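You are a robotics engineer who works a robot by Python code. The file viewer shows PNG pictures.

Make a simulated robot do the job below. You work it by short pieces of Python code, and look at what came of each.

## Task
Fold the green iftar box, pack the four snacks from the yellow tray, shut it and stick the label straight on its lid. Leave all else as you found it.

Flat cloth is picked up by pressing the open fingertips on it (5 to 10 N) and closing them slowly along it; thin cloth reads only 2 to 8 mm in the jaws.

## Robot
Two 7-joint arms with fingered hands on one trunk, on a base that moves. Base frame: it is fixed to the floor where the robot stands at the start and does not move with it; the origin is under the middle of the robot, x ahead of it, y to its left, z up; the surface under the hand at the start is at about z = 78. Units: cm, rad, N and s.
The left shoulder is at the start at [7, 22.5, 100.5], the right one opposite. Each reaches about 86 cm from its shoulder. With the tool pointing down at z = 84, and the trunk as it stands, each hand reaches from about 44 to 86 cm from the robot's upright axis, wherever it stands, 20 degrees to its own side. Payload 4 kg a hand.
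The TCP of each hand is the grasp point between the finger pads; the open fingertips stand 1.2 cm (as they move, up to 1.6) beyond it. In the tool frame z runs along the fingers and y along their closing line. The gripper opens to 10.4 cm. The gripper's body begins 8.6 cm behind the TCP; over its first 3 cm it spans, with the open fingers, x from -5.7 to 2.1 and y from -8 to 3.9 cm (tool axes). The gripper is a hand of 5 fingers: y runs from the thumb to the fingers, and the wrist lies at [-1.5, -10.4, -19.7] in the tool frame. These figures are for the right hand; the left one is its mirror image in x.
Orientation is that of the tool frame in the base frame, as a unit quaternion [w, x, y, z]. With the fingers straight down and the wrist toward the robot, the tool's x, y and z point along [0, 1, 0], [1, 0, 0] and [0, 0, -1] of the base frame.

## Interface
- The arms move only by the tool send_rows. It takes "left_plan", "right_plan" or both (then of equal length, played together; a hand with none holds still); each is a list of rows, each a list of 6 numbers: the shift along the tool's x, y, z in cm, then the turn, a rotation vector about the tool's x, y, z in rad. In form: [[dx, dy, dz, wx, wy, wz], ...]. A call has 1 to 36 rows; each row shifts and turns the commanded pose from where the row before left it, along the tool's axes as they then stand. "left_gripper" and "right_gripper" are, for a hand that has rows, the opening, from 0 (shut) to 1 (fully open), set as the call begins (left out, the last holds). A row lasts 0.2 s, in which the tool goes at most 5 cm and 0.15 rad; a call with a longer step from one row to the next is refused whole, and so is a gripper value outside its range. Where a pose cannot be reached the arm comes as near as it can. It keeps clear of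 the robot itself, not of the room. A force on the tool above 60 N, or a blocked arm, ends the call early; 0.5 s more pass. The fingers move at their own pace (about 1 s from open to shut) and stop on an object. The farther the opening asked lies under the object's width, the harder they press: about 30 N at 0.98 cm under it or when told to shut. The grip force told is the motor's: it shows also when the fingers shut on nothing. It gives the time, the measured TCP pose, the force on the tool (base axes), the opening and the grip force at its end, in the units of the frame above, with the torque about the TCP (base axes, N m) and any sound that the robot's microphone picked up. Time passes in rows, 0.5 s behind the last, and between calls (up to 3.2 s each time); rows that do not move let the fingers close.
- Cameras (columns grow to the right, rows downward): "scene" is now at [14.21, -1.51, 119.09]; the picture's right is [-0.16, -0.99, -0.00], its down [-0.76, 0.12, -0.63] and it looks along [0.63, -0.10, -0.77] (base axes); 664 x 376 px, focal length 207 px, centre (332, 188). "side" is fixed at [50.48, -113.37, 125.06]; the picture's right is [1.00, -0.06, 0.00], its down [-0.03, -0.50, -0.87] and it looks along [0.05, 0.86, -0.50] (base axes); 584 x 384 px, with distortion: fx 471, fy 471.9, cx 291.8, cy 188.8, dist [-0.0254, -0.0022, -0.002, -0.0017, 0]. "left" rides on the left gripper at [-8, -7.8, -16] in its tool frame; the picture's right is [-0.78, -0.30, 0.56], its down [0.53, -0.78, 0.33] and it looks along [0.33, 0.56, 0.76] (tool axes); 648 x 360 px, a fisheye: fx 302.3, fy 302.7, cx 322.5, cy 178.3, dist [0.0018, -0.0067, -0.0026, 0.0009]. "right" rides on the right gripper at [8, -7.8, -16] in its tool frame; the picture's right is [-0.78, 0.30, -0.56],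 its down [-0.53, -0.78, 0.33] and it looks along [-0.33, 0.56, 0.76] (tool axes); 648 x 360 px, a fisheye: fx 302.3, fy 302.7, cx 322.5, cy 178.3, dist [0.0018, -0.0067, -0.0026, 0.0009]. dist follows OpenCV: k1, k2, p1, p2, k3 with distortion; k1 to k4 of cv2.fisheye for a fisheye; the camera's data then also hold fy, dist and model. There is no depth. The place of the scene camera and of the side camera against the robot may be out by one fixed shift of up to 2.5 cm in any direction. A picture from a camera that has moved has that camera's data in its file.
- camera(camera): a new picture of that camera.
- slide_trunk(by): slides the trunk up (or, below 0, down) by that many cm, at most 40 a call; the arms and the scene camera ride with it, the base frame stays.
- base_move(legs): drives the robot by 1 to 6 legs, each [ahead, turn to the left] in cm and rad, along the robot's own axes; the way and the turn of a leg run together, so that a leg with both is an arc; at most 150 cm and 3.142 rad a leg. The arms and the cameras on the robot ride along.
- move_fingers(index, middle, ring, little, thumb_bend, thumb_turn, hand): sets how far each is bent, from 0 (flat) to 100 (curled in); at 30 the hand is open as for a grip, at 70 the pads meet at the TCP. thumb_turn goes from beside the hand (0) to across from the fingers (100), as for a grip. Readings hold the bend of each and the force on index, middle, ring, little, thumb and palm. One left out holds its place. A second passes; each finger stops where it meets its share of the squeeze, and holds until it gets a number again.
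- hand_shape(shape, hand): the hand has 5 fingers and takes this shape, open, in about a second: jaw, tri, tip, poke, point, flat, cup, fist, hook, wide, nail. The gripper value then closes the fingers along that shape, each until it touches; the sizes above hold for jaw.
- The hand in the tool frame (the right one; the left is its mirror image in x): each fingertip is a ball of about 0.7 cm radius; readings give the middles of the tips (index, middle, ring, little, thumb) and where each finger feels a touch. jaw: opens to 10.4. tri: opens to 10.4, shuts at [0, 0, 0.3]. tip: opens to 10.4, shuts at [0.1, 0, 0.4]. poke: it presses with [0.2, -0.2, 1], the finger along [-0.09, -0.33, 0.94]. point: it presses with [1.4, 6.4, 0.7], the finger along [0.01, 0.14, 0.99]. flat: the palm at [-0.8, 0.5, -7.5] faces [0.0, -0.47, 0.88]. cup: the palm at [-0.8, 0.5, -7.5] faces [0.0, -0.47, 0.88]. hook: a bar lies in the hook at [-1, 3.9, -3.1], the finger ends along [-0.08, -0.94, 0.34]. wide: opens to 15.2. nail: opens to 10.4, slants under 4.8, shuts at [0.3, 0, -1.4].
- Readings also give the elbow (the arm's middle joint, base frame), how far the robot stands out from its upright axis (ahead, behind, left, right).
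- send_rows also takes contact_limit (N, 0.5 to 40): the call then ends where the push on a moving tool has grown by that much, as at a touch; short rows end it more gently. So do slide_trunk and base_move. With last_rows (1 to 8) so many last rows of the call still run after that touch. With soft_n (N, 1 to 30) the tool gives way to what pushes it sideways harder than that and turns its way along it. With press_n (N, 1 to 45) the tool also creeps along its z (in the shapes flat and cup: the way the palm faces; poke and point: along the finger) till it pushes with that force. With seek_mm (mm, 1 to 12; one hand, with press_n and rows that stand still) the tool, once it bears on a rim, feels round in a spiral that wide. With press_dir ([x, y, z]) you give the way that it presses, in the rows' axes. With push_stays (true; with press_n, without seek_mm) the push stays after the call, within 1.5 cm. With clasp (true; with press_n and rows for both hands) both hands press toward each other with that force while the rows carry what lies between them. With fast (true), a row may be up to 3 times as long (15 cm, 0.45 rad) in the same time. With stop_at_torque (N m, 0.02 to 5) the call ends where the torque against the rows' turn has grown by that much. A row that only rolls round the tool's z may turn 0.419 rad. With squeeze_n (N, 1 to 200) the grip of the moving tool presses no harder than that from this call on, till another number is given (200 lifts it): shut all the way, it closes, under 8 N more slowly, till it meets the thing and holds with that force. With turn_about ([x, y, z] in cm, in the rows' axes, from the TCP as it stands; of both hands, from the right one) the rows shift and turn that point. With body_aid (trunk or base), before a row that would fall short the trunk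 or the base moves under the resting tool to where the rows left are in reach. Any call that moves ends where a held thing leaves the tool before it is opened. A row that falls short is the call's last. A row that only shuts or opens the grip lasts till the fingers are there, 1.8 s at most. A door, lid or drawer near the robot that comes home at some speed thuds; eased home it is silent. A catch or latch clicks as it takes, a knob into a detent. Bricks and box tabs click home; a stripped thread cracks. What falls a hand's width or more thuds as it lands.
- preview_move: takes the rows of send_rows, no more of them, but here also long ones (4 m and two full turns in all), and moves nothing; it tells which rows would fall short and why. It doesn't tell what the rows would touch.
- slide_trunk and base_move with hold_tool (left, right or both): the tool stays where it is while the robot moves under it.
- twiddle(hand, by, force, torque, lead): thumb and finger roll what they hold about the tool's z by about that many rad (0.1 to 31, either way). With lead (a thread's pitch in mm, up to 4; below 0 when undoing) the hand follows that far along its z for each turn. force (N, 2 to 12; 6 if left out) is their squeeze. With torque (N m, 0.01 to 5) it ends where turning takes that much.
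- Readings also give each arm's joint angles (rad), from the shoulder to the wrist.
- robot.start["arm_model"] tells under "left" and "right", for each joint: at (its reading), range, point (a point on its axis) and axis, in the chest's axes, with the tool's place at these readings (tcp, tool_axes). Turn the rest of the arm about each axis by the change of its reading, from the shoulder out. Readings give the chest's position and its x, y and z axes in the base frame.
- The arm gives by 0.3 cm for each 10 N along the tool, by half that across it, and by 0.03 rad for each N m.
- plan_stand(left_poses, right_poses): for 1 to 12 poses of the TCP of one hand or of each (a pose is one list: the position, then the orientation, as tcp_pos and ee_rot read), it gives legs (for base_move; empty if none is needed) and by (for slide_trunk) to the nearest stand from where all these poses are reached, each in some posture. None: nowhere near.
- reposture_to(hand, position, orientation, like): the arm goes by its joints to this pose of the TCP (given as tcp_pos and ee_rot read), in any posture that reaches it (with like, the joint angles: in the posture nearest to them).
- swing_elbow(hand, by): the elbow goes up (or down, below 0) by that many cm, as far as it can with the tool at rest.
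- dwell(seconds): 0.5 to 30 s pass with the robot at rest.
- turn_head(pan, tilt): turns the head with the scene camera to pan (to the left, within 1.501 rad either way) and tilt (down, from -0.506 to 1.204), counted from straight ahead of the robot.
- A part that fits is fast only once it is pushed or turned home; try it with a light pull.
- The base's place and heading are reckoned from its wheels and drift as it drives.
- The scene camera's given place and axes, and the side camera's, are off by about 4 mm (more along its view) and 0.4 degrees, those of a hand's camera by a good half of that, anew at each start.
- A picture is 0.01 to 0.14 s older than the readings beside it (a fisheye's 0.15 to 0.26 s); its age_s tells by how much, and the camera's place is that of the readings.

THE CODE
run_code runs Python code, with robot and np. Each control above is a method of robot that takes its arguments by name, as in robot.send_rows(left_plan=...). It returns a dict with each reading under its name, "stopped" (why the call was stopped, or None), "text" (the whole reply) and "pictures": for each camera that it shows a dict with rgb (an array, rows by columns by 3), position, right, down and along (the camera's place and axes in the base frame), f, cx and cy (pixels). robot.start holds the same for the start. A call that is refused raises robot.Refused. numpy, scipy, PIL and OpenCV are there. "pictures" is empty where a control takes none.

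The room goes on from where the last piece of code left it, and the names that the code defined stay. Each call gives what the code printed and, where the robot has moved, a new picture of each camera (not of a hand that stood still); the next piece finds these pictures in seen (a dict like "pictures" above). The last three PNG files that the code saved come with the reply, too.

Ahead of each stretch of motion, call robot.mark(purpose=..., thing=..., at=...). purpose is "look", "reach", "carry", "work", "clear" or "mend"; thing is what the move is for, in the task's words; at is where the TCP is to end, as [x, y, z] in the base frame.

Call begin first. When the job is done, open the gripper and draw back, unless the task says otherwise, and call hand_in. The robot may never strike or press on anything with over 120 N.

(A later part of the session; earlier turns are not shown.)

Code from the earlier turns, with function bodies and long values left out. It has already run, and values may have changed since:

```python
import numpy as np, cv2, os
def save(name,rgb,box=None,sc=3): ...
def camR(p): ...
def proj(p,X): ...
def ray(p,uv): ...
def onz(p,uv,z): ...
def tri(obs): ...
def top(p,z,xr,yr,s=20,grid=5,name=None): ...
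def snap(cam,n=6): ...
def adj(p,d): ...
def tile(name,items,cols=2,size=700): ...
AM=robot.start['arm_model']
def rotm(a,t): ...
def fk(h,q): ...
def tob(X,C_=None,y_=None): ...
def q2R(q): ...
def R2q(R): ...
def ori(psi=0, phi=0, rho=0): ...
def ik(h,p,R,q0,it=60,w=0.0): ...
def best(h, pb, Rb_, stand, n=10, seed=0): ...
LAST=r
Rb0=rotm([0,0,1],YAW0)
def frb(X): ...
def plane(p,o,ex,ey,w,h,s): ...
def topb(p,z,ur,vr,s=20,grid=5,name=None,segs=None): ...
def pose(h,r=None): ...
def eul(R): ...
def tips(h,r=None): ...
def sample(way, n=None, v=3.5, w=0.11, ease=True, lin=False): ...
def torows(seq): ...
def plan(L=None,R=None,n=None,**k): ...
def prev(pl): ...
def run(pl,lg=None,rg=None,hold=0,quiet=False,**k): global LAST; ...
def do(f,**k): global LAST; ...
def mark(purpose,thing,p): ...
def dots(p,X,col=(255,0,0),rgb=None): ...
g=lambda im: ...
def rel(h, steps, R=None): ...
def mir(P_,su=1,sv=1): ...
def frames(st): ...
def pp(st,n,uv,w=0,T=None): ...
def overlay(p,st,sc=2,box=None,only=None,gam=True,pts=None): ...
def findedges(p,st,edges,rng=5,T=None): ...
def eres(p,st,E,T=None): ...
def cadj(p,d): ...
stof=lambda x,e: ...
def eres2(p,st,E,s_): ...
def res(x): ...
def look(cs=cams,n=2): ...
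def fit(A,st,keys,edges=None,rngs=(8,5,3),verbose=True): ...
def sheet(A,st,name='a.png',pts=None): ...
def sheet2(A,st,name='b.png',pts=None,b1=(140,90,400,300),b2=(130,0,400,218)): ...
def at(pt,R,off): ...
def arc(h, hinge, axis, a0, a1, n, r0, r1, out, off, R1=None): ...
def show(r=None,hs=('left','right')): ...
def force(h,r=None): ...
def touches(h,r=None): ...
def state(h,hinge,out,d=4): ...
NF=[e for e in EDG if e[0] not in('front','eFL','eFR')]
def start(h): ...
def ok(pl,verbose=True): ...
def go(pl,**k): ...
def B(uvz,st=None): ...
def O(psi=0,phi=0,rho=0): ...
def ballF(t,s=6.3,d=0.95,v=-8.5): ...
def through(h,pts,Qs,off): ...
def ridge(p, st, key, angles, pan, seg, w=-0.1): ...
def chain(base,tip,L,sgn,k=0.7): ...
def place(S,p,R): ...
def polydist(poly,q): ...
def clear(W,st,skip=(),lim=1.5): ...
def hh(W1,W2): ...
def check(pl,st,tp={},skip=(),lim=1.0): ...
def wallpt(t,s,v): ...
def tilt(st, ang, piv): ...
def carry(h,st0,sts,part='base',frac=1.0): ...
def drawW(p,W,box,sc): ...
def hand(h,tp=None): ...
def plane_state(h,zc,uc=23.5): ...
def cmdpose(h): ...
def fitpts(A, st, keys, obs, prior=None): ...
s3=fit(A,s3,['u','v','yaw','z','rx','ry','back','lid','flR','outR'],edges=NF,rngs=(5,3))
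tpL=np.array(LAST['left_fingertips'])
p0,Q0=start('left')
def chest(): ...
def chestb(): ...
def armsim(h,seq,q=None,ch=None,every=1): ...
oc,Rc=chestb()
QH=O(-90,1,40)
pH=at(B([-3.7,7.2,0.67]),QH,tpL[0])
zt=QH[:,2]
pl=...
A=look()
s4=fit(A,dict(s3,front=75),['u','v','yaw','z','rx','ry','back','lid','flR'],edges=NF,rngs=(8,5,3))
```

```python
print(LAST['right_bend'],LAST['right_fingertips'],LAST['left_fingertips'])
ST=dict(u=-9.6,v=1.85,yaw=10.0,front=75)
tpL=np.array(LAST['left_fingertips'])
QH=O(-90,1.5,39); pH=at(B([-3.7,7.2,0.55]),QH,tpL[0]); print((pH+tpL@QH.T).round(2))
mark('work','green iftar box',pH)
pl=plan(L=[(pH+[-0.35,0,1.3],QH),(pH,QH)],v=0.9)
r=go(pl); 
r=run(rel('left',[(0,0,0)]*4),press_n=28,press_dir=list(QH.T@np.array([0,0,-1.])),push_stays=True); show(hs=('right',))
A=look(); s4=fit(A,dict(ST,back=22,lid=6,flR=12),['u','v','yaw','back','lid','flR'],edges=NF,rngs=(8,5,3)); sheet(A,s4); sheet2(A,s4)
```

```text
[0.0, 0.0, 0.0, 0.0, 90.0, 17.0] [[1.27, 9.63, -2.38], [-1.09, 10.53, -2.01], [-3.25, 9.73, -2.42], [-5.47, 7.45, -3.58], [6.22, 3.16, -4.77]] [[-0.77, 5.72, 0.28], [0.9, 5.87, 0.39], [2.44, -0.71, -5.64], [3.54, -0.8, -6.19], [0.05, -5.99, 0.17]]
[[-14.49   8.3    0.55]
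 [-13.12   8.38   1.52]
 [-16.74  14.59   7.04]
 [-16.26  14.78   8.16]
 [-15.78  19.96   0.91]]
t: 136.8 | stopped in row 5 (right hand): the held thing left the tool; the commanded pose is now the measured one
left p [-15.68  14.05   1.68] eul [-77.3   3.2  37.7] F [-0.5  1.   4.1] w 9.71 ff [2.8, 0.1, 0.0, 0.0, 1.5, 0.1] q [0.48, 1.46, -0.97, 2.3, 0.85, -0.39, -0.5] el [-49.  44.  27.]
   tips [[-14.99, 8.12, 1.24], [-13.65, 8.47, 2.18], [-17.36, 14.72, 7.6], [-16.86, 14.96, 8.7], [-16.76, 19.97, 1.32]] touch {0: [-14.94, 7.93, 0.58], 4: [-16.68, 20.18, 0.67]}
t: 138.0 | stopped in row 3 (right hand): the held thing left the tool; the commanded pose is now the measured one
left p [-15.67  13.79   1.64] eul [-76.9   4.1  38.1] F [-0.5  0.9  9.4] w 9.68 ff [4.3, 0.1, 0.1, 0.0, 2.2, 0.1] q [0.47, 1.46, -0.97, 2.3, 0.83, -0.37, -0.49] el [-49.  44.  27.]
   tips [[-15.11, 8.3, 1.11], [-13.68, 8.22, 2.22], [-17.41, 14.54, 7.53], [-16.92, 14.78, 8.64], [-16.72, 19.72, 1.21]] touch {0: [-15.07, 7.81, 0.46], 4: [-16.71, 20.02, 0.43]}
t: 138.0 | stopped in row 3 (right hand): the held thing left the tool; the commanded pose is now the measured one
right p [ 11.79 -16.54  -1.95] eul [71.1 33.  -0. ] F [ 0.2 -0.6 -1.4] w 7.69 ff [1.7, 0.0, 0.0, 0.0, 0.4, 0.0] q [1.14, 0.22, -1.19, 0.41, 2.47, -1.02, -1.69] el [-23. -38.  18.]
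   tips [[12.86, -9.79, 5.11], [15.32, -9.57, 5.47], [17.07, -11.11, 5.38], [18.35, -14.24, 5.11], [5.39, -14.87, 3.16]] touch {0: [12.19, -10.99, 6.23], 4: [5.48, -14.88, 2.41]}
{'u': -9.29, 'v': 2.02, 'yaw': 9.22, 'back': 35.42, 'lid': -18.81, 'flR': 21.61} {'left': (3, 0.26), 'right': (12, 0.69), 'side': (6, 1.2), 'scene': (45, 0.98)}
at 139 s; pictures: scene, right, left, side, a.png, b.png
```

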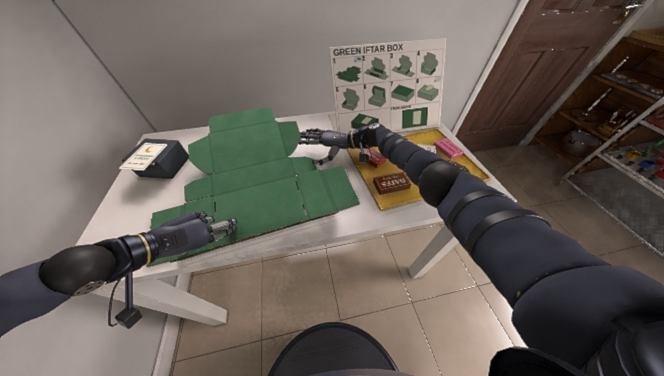

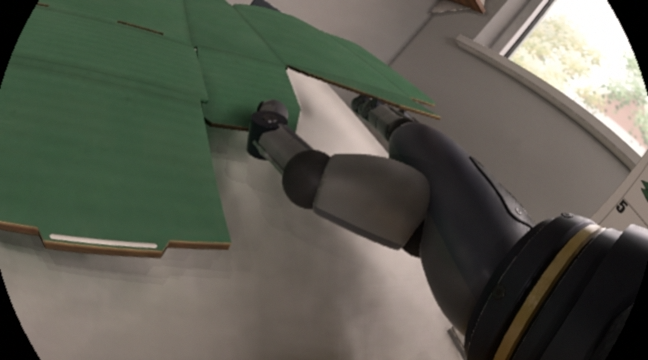

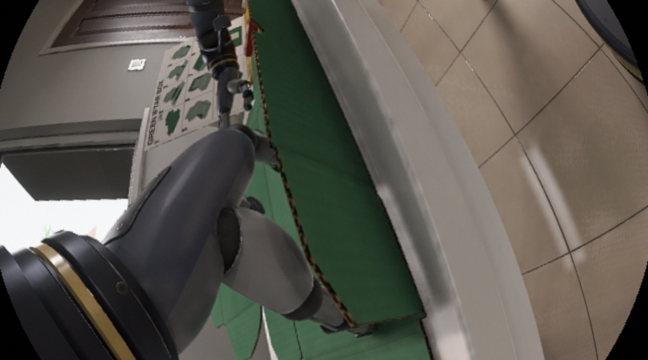

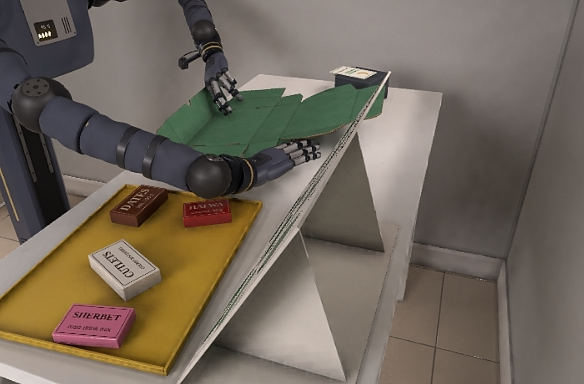

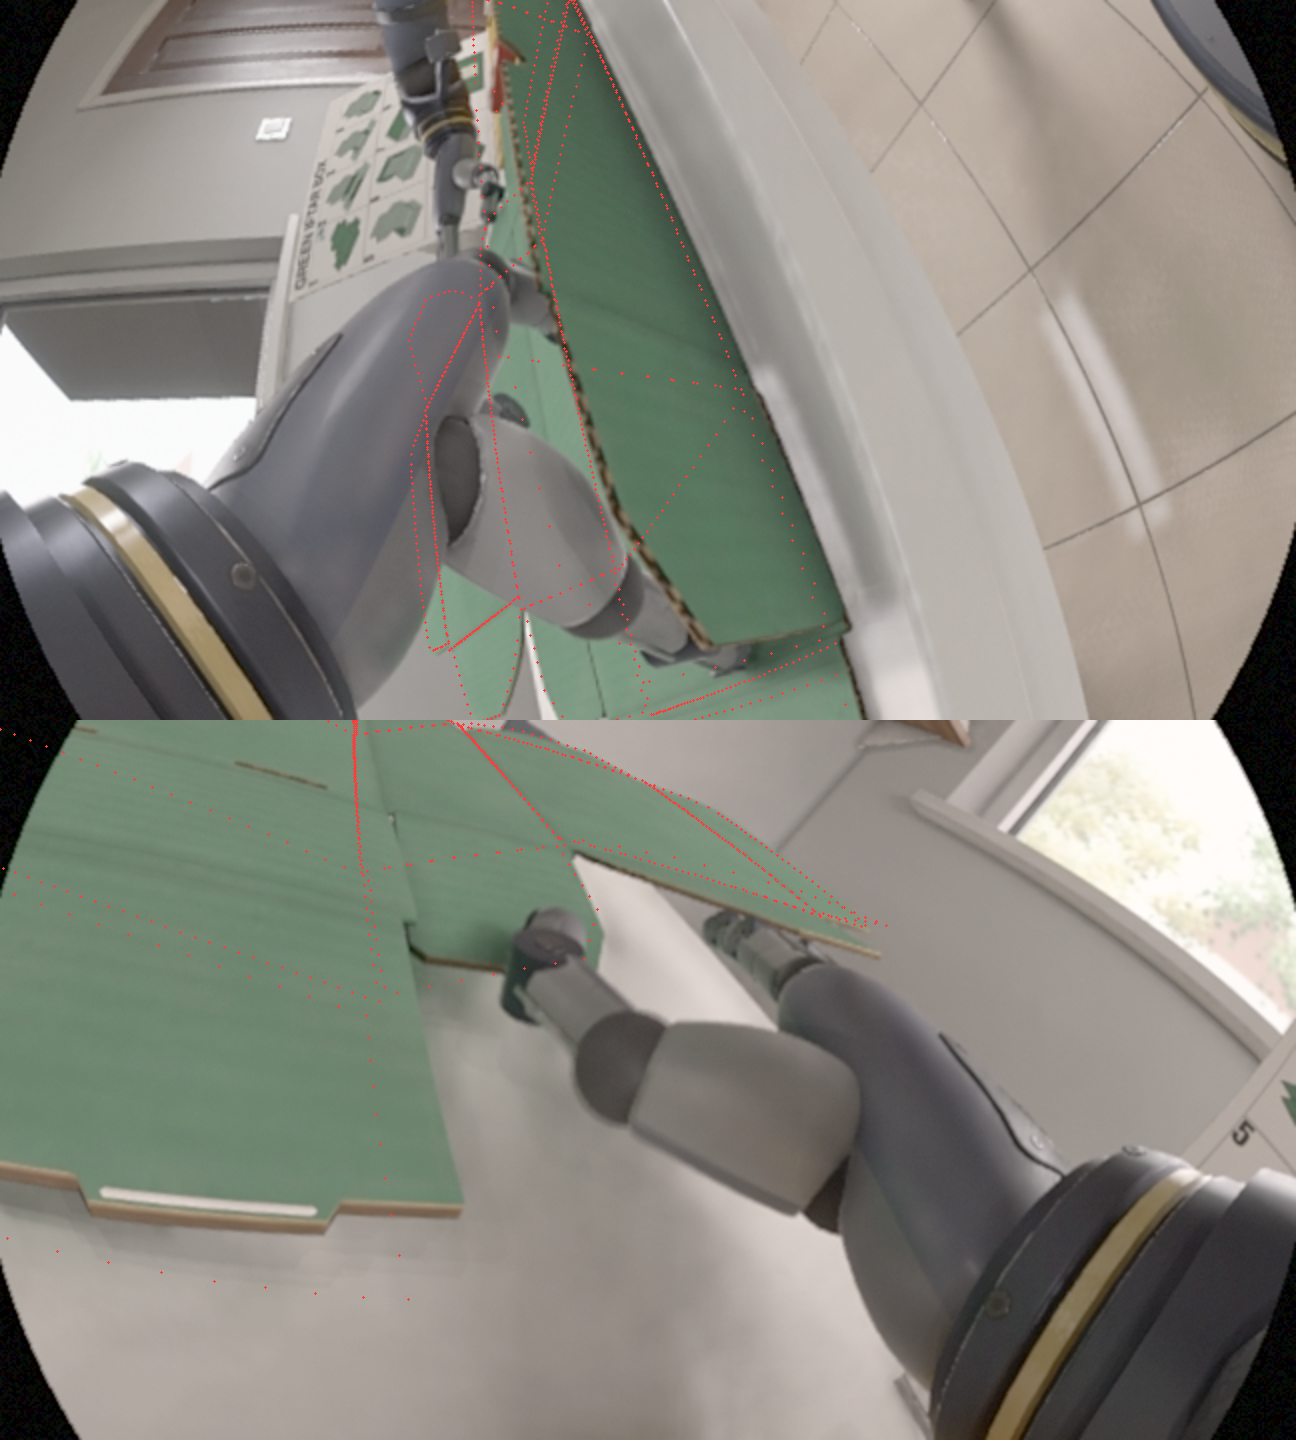

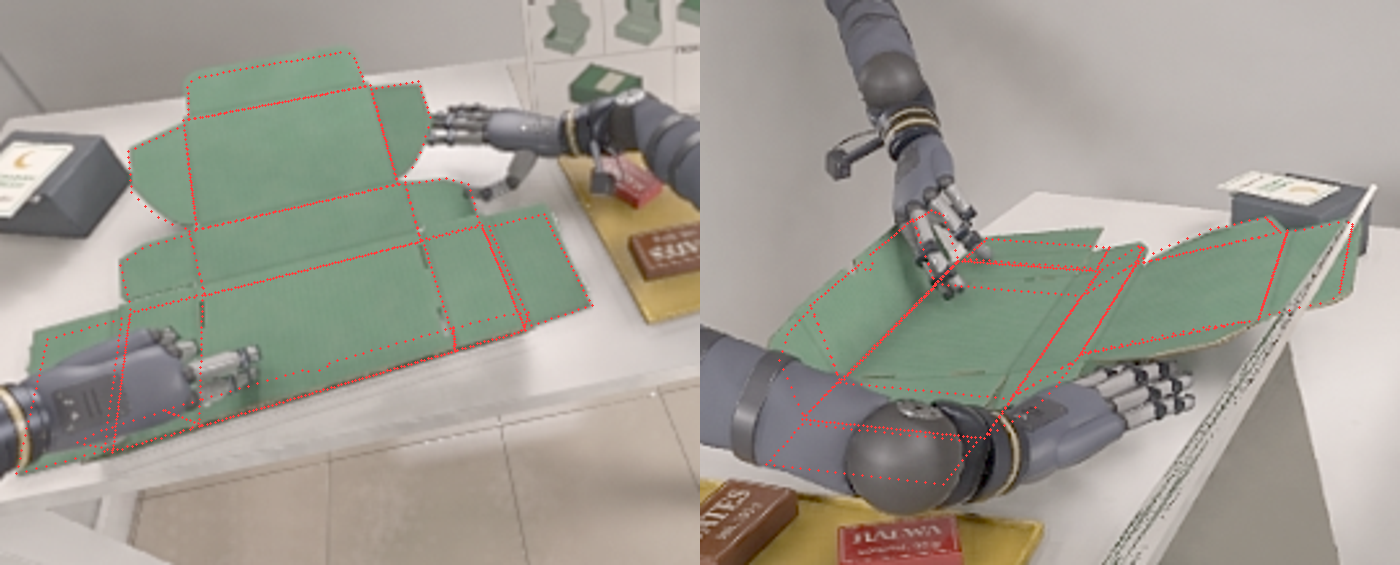

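```python
print(LAST['right_bend'])
mark('work','green iftar box',pH)
r=do('move_fingers',hand='right',index=0,thumb_bend=100,thumb_turn=0); show(); print(LAST['right_bend']); CMD={}
r=run(rel('left',[(0,0,0)]*6),press_n=28,press_dir=list(QH.T@np.array([0,0,-1.])),push_stays=True); show(hs=('right',)); print(LAST['right_bend'])
```

```text
[1.0, 0.0, 0.0, 0.0, 84.0, 19.0]
t: 140.2
left p [-15.63  13.73   1.7 ] eul [-77.    4.1  38.3] F [-1.2 -1.1  7.9] w 9.12 ff [6.0, 0.0, 0.0, 0.1, 3.2, 0.0] q [0.47, 1.46, -0.97, 2.3, 0.83, -0.37, -0.49] el [-49.  44.  27.]
   tips [[-15.0, 8.6, 1.04], [-13.64, 8.15, 2.28], [-17.38, 14.47, 7.59], [-16.9, 14.71, 8.69], [-16.66, 19.25, 1.22]] touch {0: [-14.92, 8.08, 0.46], 4: [-16.62, 19.93, 0.5]}
right p [ 11.81 -16.56  -1.95] eul [70.9 32.9  0. ] F [ 0.6 -0.1 -0.6] w 5.75 ff [2.2, 0.0, 0.0, 0.0, 0.3, 0.0] q [1.14, 0.22, -1.19, 0.41, 2.47, -1.01, -1.69] el [-23. -38.  18.]
   tips [[12.72, -9.63, 5.93], [15.38, -9.59, 5.45], [17.12, -11.14, 5.36], [18.39, -14.27, 5.1], [7.27, -14.26, 4.47]] touch {0: [12.19, -9.84, 6.5]}
[0.0, 0.0, 0.0, 0.0, 100.0, 15.0]
t: 142.1
left p [-15.75  13.65   1.06] eul [-76.5   4.4  38.9] F [-2.3  2.2 21. ] w 9.09 ff [15.7, 0.1, 0.0, 0.0, 10.5, 0.0] q [0.44, 1.44, -0.96, 2.29, 0.75, -0.35, -0.44] el [-49.  44.  27.]
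   tips [[-15.05, 8.71, 0.58], [-13.73, 8.08, 1.67], [-17.56, 14.38, 6.93], [-17.09, 14.63, 8.04], [-16.58, 19.17, 0.84]] touch {0: [-14.86, 8.06, -0.05], 4: [-16.61, 19.83, -0.01]}
t: 142.1
right p [ 11.59 -16.56  -1.69] eul [71.1 33.  -0. ] F [ 0.6 -0.8 -2.8] w 6.01 ff [0.1, 1.8, 0.1, 0.0, 0.1, 0.1] q [1.13, 0.22, -1.19, 0.41, 2.47, -1.02, -1.69] el [-23. -39.  18.]
   tips [[13.32, -10.26, 4.85], [15.21, -9.57, 5.63], [16.88, -11.14, 5.64], [18.15, -14.27, 5.37], [6.97, -14.11, 5.17]] touch {1: [14.3, -10.89, 6.76]}
[7.0, 1.0, 0.0, 0.0, 95.0, 0.0]
at 142 s; pictures: scene, right, left, side
```

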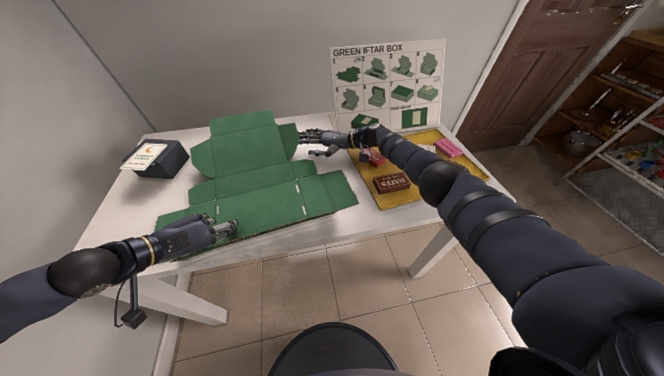

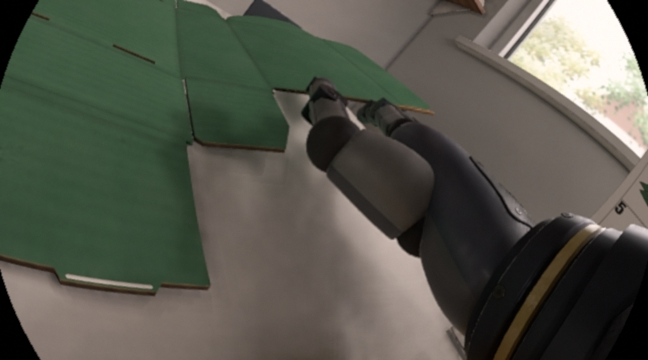

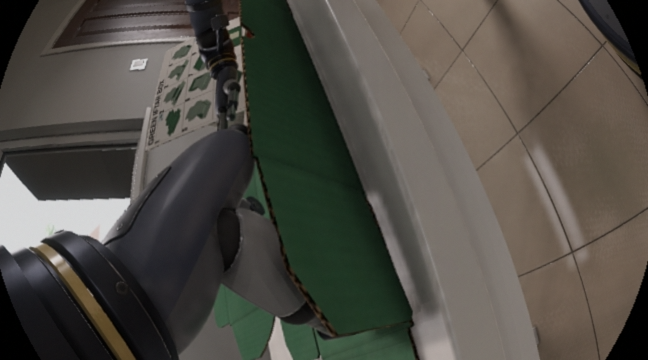

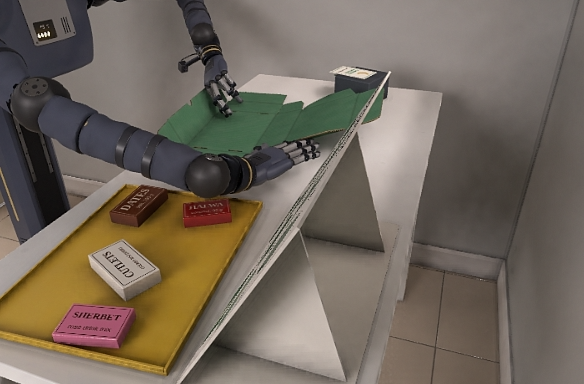

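```python
A=look(); s4=fit(A,dict(ST,back=22,lid=6,flR=12),['u','v','yaw','z','rx','ry','back','lid','flR'],edges=NF,rngs=(10,6,3)); sheet(A,s4); sheet2(A,s4)
r=robot.camera(camera='right'); print([k for k in r.keys()][:40]); print(r['text'][:1500])
```

```text
{'u': -9.34, 'v': 1.96, 'yaw': 9.62, 'z': -0.02, 'rx': 0.27, 'ry': -0.54, 'back': 15.51, 'lid': 7.81, 'flR': 33.29} {'left': (2, 0.62), 'right': (21, 0.24), 'side': (17, 0.41), 'scene': (56, 0.2)}
['stopped', 'text', 'taken', 'pictures']
taken
at 147 s; pictures: a.png, b.png
```

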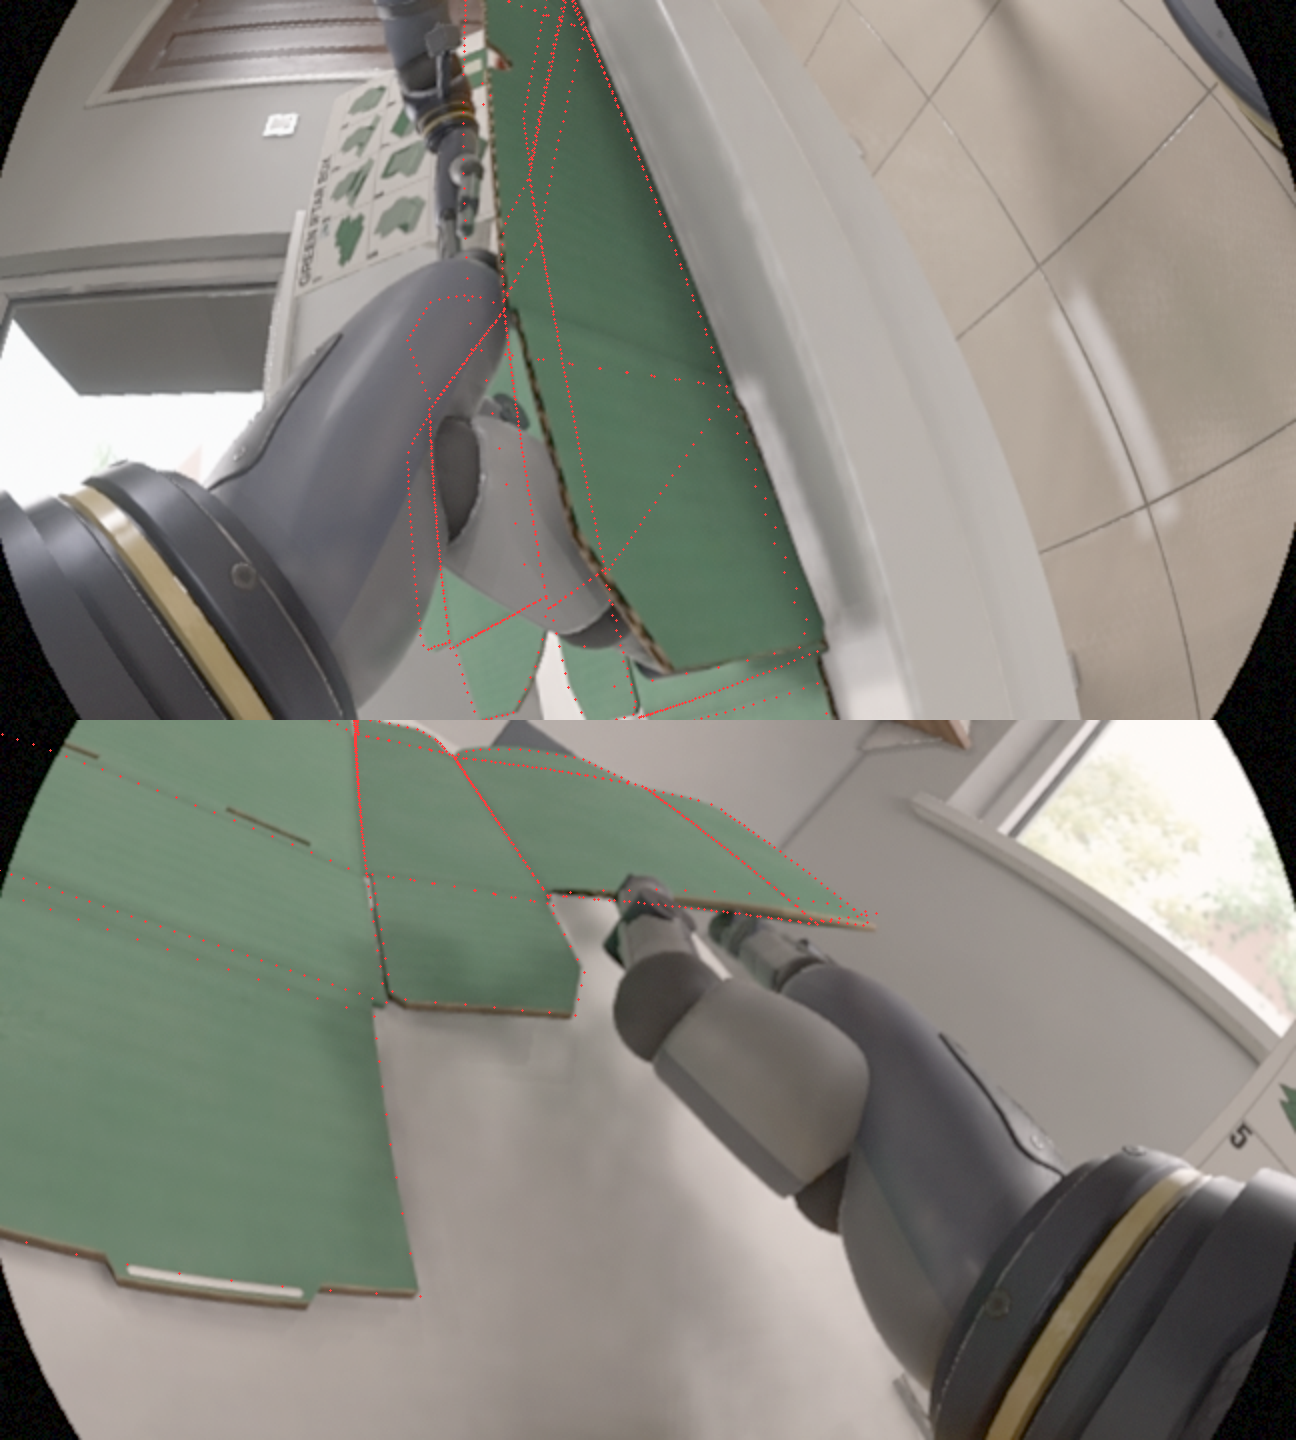

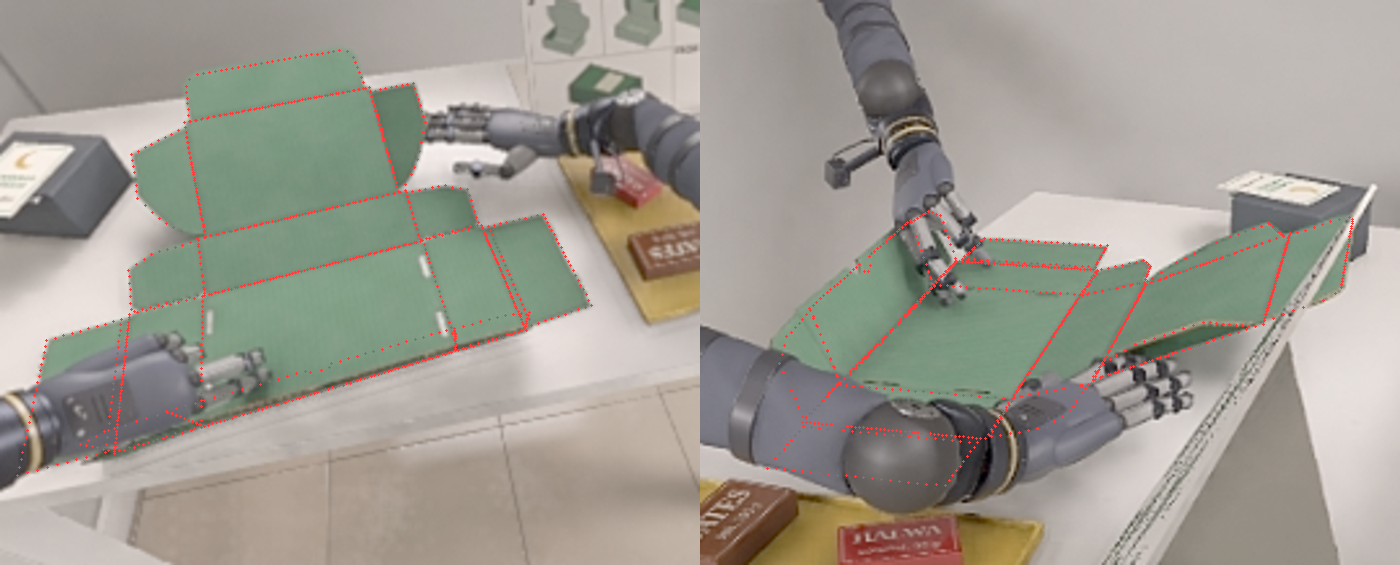

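```python
ST=dict(u=-9.34,v=1.96,yaw=9.6,front=75)
def toB(p): return (np.array(p)-[ST['u'],ST['v'],0])@rotm([0,0,1],np.radians(ST['yaw']))
tpF=np.array([[1.21,9.67,-2.41],[-1.09,10.53,-2.01],[-3.25,9.73,-2.42],[-5.47,7.45,-3.58],[3.99,4.49,-5.17]])
ix=tpF[0]; WR=np.array([-1.5,-10.4,-19.7])
CMD['right']=None; p0,Q0=start('right'); print(p0,eul(Q0),toB(p0+tpF@Q0.T).round(2),p0+Q0@WR)
Q1=O(62,28.5,0); Q2=O(64,28.5,0)
pl=plan(R=[(at(B([20.3,-14.3,3.9]),Q1,ix),Q1),(at(B([20.6,-12,3.8]),Q2,ix),Q2),(at(B([20.8,-10,4.0]),Q2,ix),Q2)],v=1.2)
check(pl,dict(ST,back=13,lid=6,flR=30),{'right':tpF},lim=1.5); armsim('right',pl['right'],every=3); prev(pl)
```

```text
[ 11.59778477 -15.55870964  -2.16796055] [71.62545047 39.30834455  3.56385578] [[ 19.89 -15.17   5.88]
 [ 22.36 -15.44   5.97]
 [ 23.84 -17.23   5.65]
 [ 24.6  -20.46   4.97]
 [ 14.68 -18.92   4.91]] [  7.05848703 -35.68048619   6.37656311]
1 {'r': {'flR': (-0.6, 'index'), 'tray': (0.7, 'wrist'), 'halwa': (0.0, 'wrist')}} 
2 {'r': {'eBR': (1.4, 'thumb'), 'flR': (-0.1, 'index'), 'tray': (1.4, 'wrist'), 'halwa': (1.2, 'wrist')}} 
3 {'r': {'eBR': (1.2, 'thumb'), 'flR': (0.1, 'index')}} 
4 {'r': {'lid': (0.7, 'index'), 'eBR': (1.0, 'thumb'), 'flR': (-0.4, 'index')}} 
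5 {'r': {'lid': (-0.3, 'index'), 'eBR': (0.9, 'thumb'), 'flR': (-0.9, 'index')}} 
6 {'r': {'lid': (-0.7, 'middle'), 'eBR': (0.9, 'thumb'), 'flR': (-0.9, 'index')}} 
7 {'r': {'lid': (-0.8, 'middle'), 'eBR': (1.0, 'thumb'), 'flR': (-0.9, 'middle')}} 
0 [1.14, 0.09, -1.11, 0.13, 2.55, -1.16, -1.82] err 0.5 sw 64.1 el [-22. -35.  19.] wr [  6. -36.   7.]
3 [1.2, 0.06, -1.22, 0.13, 2.44, -1.11, -1.74] err 0.1 sw 64.1 el [-22. -34.  20.] wr [  7. -34.  10.]
6 [1.2, 0.01, -1.22, 0.13, 2.43, -1.07, -1.73] err 0.5 sw 64.1 el [-22. -32.  20.] wr [  7. -31.  10.]
7 [1.2, 0.0, -1.23, 0.13, 2.43, -1.06, -1.72] err 0.5 sw 64.1 el [-22. -32.  20.] wr [  7. -30.  10.]
7 rows; every row is in reach
right fingertips at the last pose, as now bent (base frame): [[58.1, -20.9, 80.3], [61.3, -21.9, 81.3], [62.3, -24.0, 81.5], [62.2, -27.4, 81.8], [51.9, -22.9, 81.7]]
at 150 s; pictures: scene, right, left, side
```

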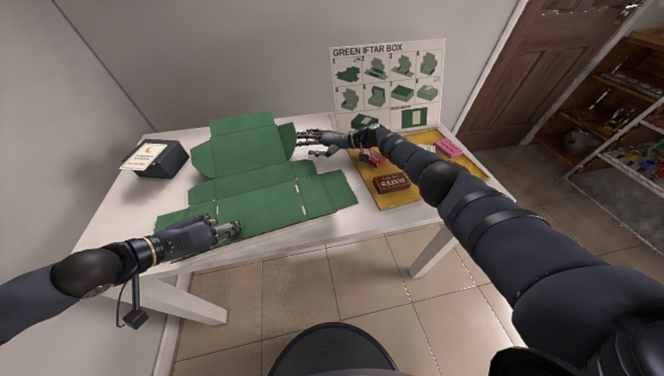

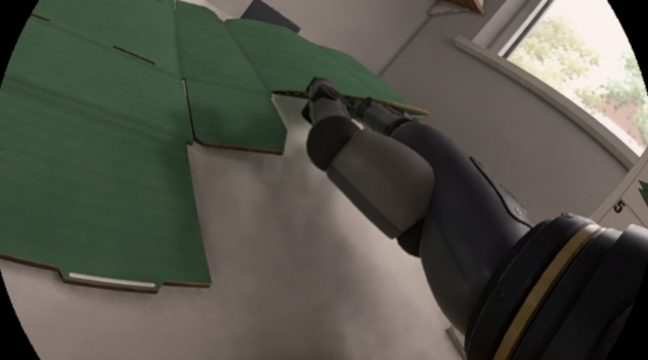

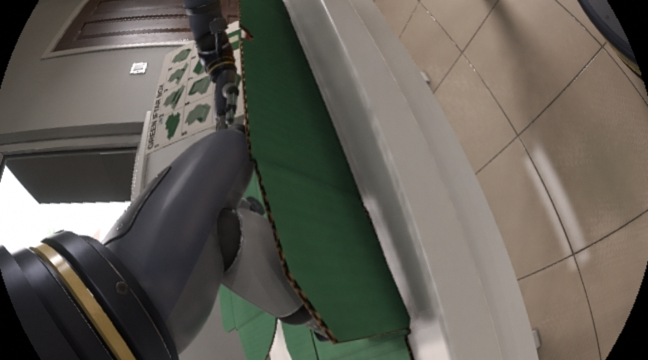

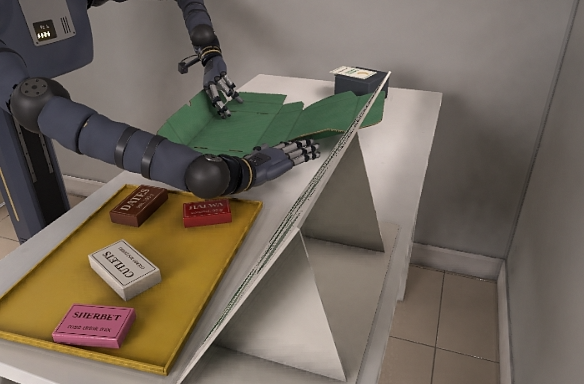

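```python
r=robot.preview_move(right_plan=[[0.]*6]); print(list(r.keys())); print(r['text'])
print(LAST['right_tcp_pos'],LAST['right_fingertips'])
cp=seen['right']; print(np.array(cp['position']).round(2), (np.array(LAST['right_tcp_pos'])+q2R(LAST['right_ee_rot'])@[8,-7.8,-16]).round(2))
```

```text
['stopped', 'text', 'every row is in reach', 'right fingertips at the last pose, as now bent (base frame)', 'pictures']
every row is in reach
right fingertips at the last pose, as now bent (base frame): [[56.8, -25.7, 83.8], [59.0, -26.5, 83.9], [59.9, -28.6, 83.8], [59.7, -32.0, 83.5], [49.6, -27.1, 83.3]]
[52.6, -31.3, 76.71] [[0.4, 9.03, -1.93], [-1.16, 10.52, -1.9], [-3.25, 9.73, -2.42], [-5.47, 7.45, -3.58], [5.16, 4.43, -5.3]]
[ 36.1  -36.67  85.56] [ 36.22 -36.64  85.88]
at 152 s; pictures: scene, right, side
```

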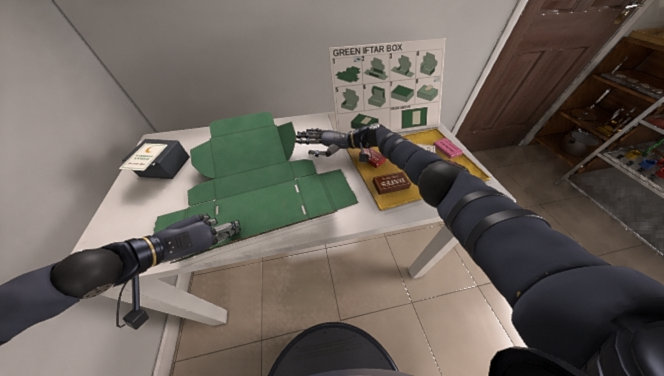

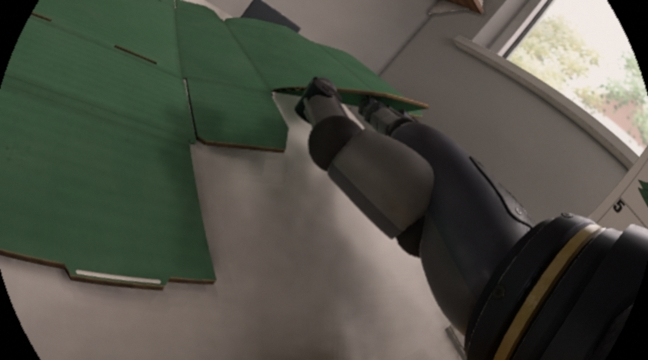

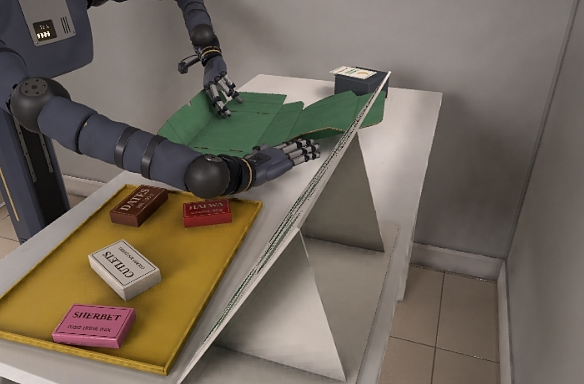

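```python
CMD['right']=pose('right'); p0,Q0=start('right')
Q1=O(61.5,26.5,0)
pl=plan(R=[(at(B([19.6,-14.8,3.1]),Q1,ix),Q1)],n=4)
mark('reach','lid of the green iftar box',pl['right'][-1][0])
r=go(pl); show(hs=('left',)); print(LAST['right_bend'])
A=look(); s4=fit(A,dict(ST,back=9,lid=2,flR=30),['u','v','yaw','back','lid','flR'],edges=NF,rngs=(10,6,3)); sheet(A,s4); sheet2(A,s4)
```

```text
t: 153.1
right p [ 11.12 -16.92  -3.44] eul [70.8 26.3  0. ] F [ 0.8 -1.5 -2.2] w 5.3 ff [1.6, 0.0, 0.1, 0.0, 0.1, 0.1] q [1.15, 0.22, -1.26, 0.44, 2.4, -0.97, -1.6] el [-23. -39.  18.]
   tips [[11.57, -9.15, 3.25], [15.01, -9.16, 3.06], [16.7, -10.77, 3.04], [17.96, -13.91, 3.07], [6.78, -13.7, 3.28]] touch {0: [11.17, -9.03, 4.03]}
t: 153.1
left p [-15.75  13.39   0.72] eul [-76.7   4.5  39. ] F [-4.  -1.2 27.5] w 9.44 ff [13.0, 0.1, 0.0, 0.0, 14.7, 0.1] q [0.43, 1.43, -0.96, 2.28, 0.74, -0.35, -0.44] el [-49.  44.  26.]
   tips [[-15.17, 7.37, 0.27], [-13.76, 7.82, 1.34], [-17.58, 14.14, 6.58], [-17.11, 14.39, 7.69], [-16.43, 19.28, 0.61]] touch {0: [-15.13, 7.11, -0.08], 4: [-16.31, 19.93, -0.09]}
[0.0, 0.0, 0.0, 0.0, 95.0, 0.0]
{'u': -9.23, 'v': 2.11, 'yaw': 9.94, 'back': 10.77, 'lid': -1.72, 'flR': 27.78} {'left': (3, 0.33), 'right': (10, 0.31), 'side': (19, 0.38), 'scene': (57, 0.3)}
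at 154 s; pictures: scene, right, side, a.png, b.png
```

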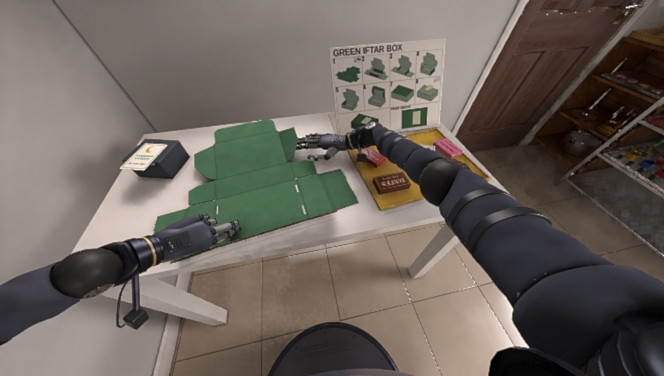

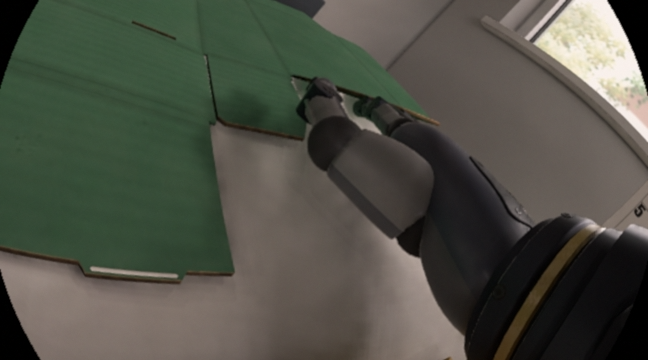

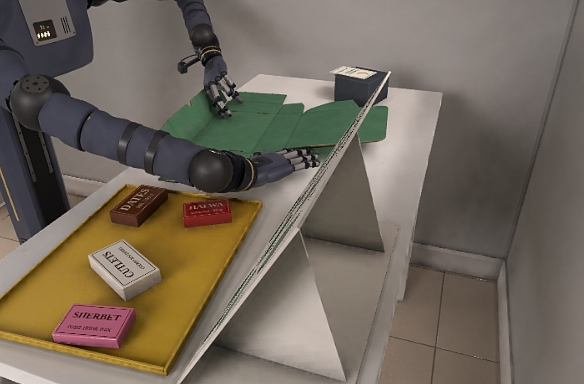

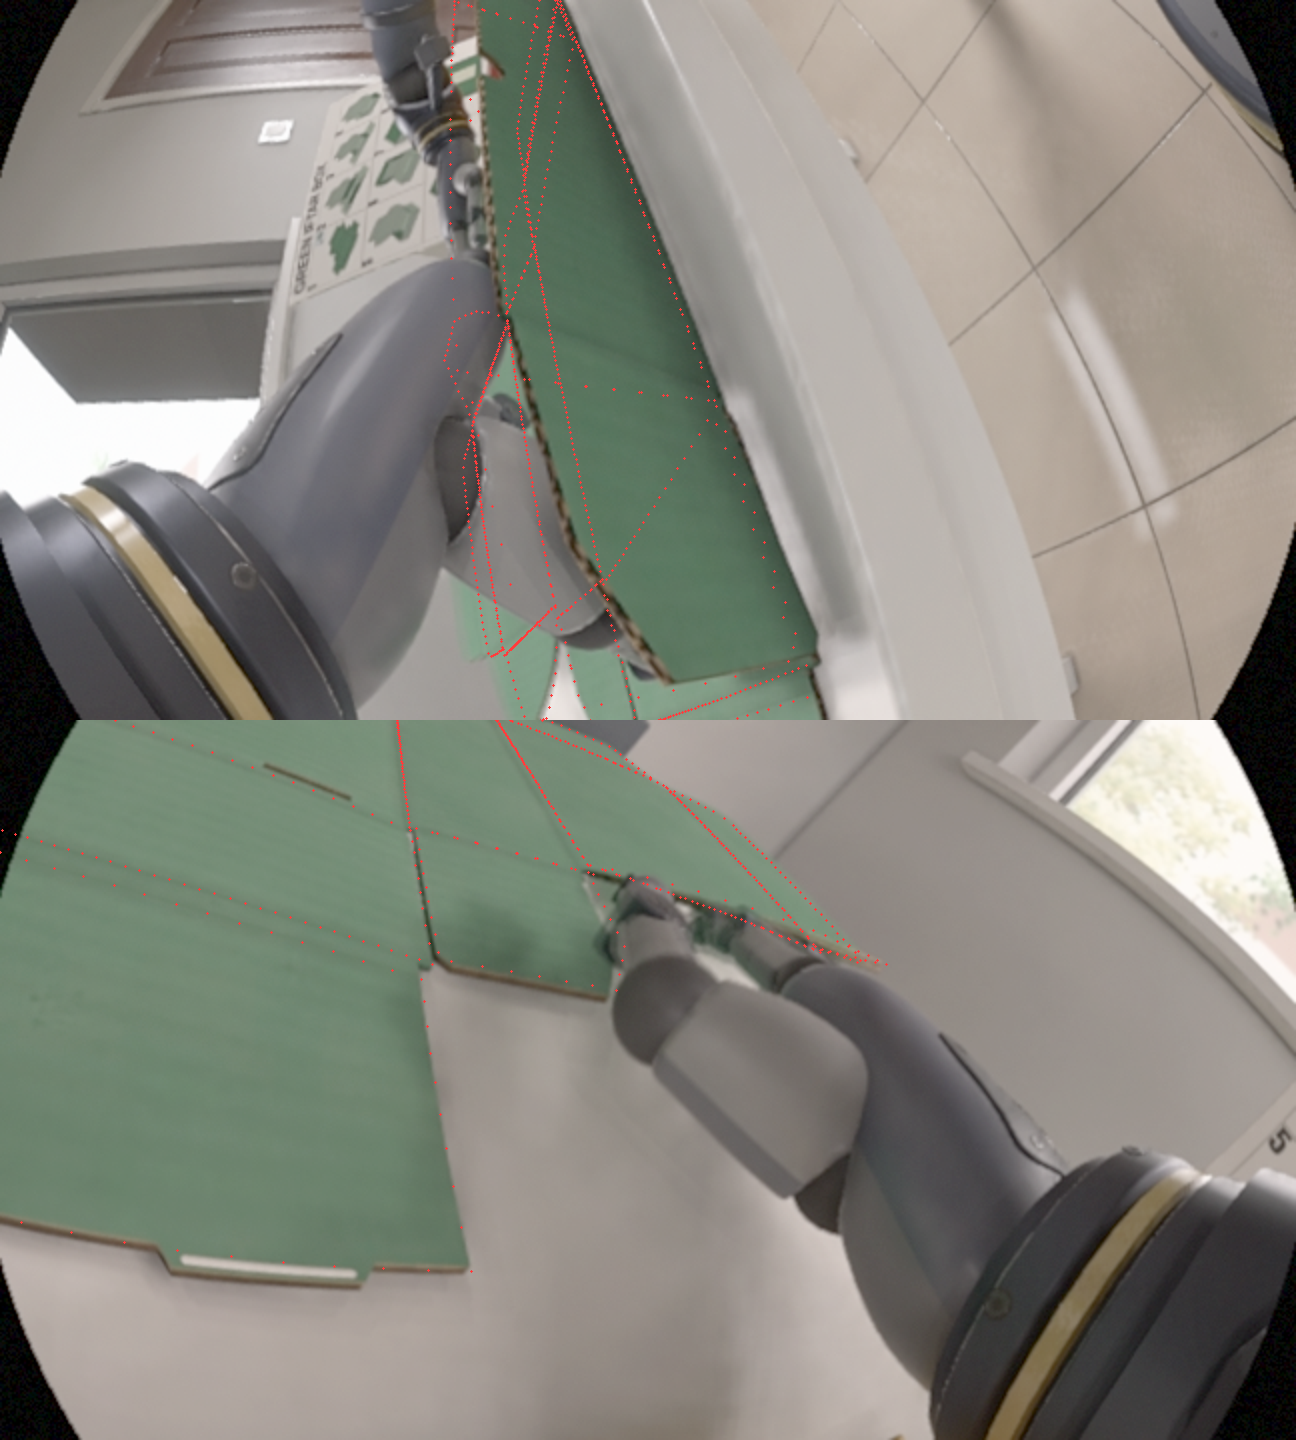

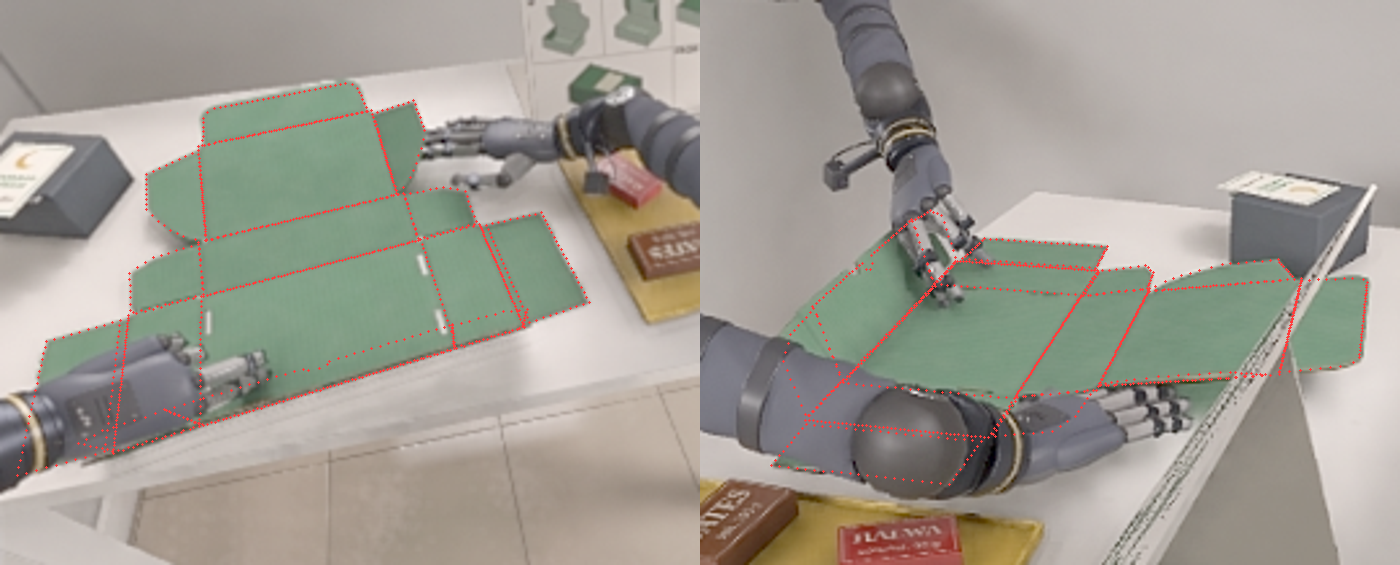

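```python
keep=CMD['right']
r=do('hand_shape',shape='flat',hand='right'); show(hs=('right',)); print(LAST['right_fingertips'],LAST['right_bend']); CMD['right']=keep
tpF=np.array(LAST['right_fingertips']); ix=tpF[0]
ST=dict(u=-9.25,v=2.08,yaw=9.9,front=75)
Q2=O(63,27.5,0)
pl=plan(R=[(at(B([19.8,-12.3,3.1]),Q2,ix),Q2),(at(B([19.9,-9.9,3.5]),Q2,ix),Q2)],v=1.1)
check(pl,dict(ST,back=12,lid=2,flR=28),{'right':tpF},lim=1.0); armsim('right',pl['right'],every=3); print(ok(pl))
```

```text
t: 156.9
right p [ 11.07 -16.9   -3.45] eul [71.1 26.3 -0. ] F [ 1.  0. -1.] w 0.0 ff [0.1, 0.7, 0.0, 0.1, 0.0, 0.1] q [1.15, 0.22, -1.26, 0.44, 2.4, -0.97, -1.6] el [-23. -39.  18.]
   tips [[12.33, -9.39, 2.62], [14.92, -9.14, 2.98], [16.53, -10.78, 2.58], [17.89, -13.86, 3.07], [8.26, -12.65, 3.29]] touch {1: [14.12, -10.3, 4.28]}
[[1.24, 9.43, -2.11], [-1.13, 10.55, -1.95], [-3.18, 9.45, -2.05], [-5.47, 7.45, -3.58], [4.03, 5.77, -4.66]] [1.0, 0.0, 1.0, 0.0, 32.0, 0.0]
1 {'r': {'eBR': (0.9, 'thumb'), 'flR': (0.4, 'index')}} 
2 {'r': {'eBR': (0.9, 'thumb'), 'flR': (-0.1, 'index')}} 
3 {'r': {'lid': (0.5, 'index'), 'eBR': (1.0, 'thumb'), 'flR': (-0.7, 'index')}} 
4 {'r': {'lid': (-0.3, 'middle'), 'flR': (-0.9, 'middle')}} 
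5 {'r': {'lid': (-0.3, 'middle'), 'flR': (-0.7, 'middle')}} 
6 {'r': {'lid': (-0.2, 'ring'), 'flR': (-0.5, 'ring')}} 
0 [1.15, 0.22, -1.26, 0.43, 2.4, -0.98, -1.61] err 0.0 sw 63.4 el [-23. -39.  19.] wr [  7. -35.  10.]
3 [1.18, 0.08, -1.24, 0.22, 2.42, -1.06, -1.69] err 0.0 sw 64.0 el [-22. -34.  20.] wr [  7. -32.  10.]
6 [1.17, 0.09, -1.25, 0.32, 2.4, -0.98, -1.63] err 0.0 sw 63.8 el [-22. -35.  19.] wr [  7. -30.  10.]
True
at 157 s; pictures: scene, right, side
```

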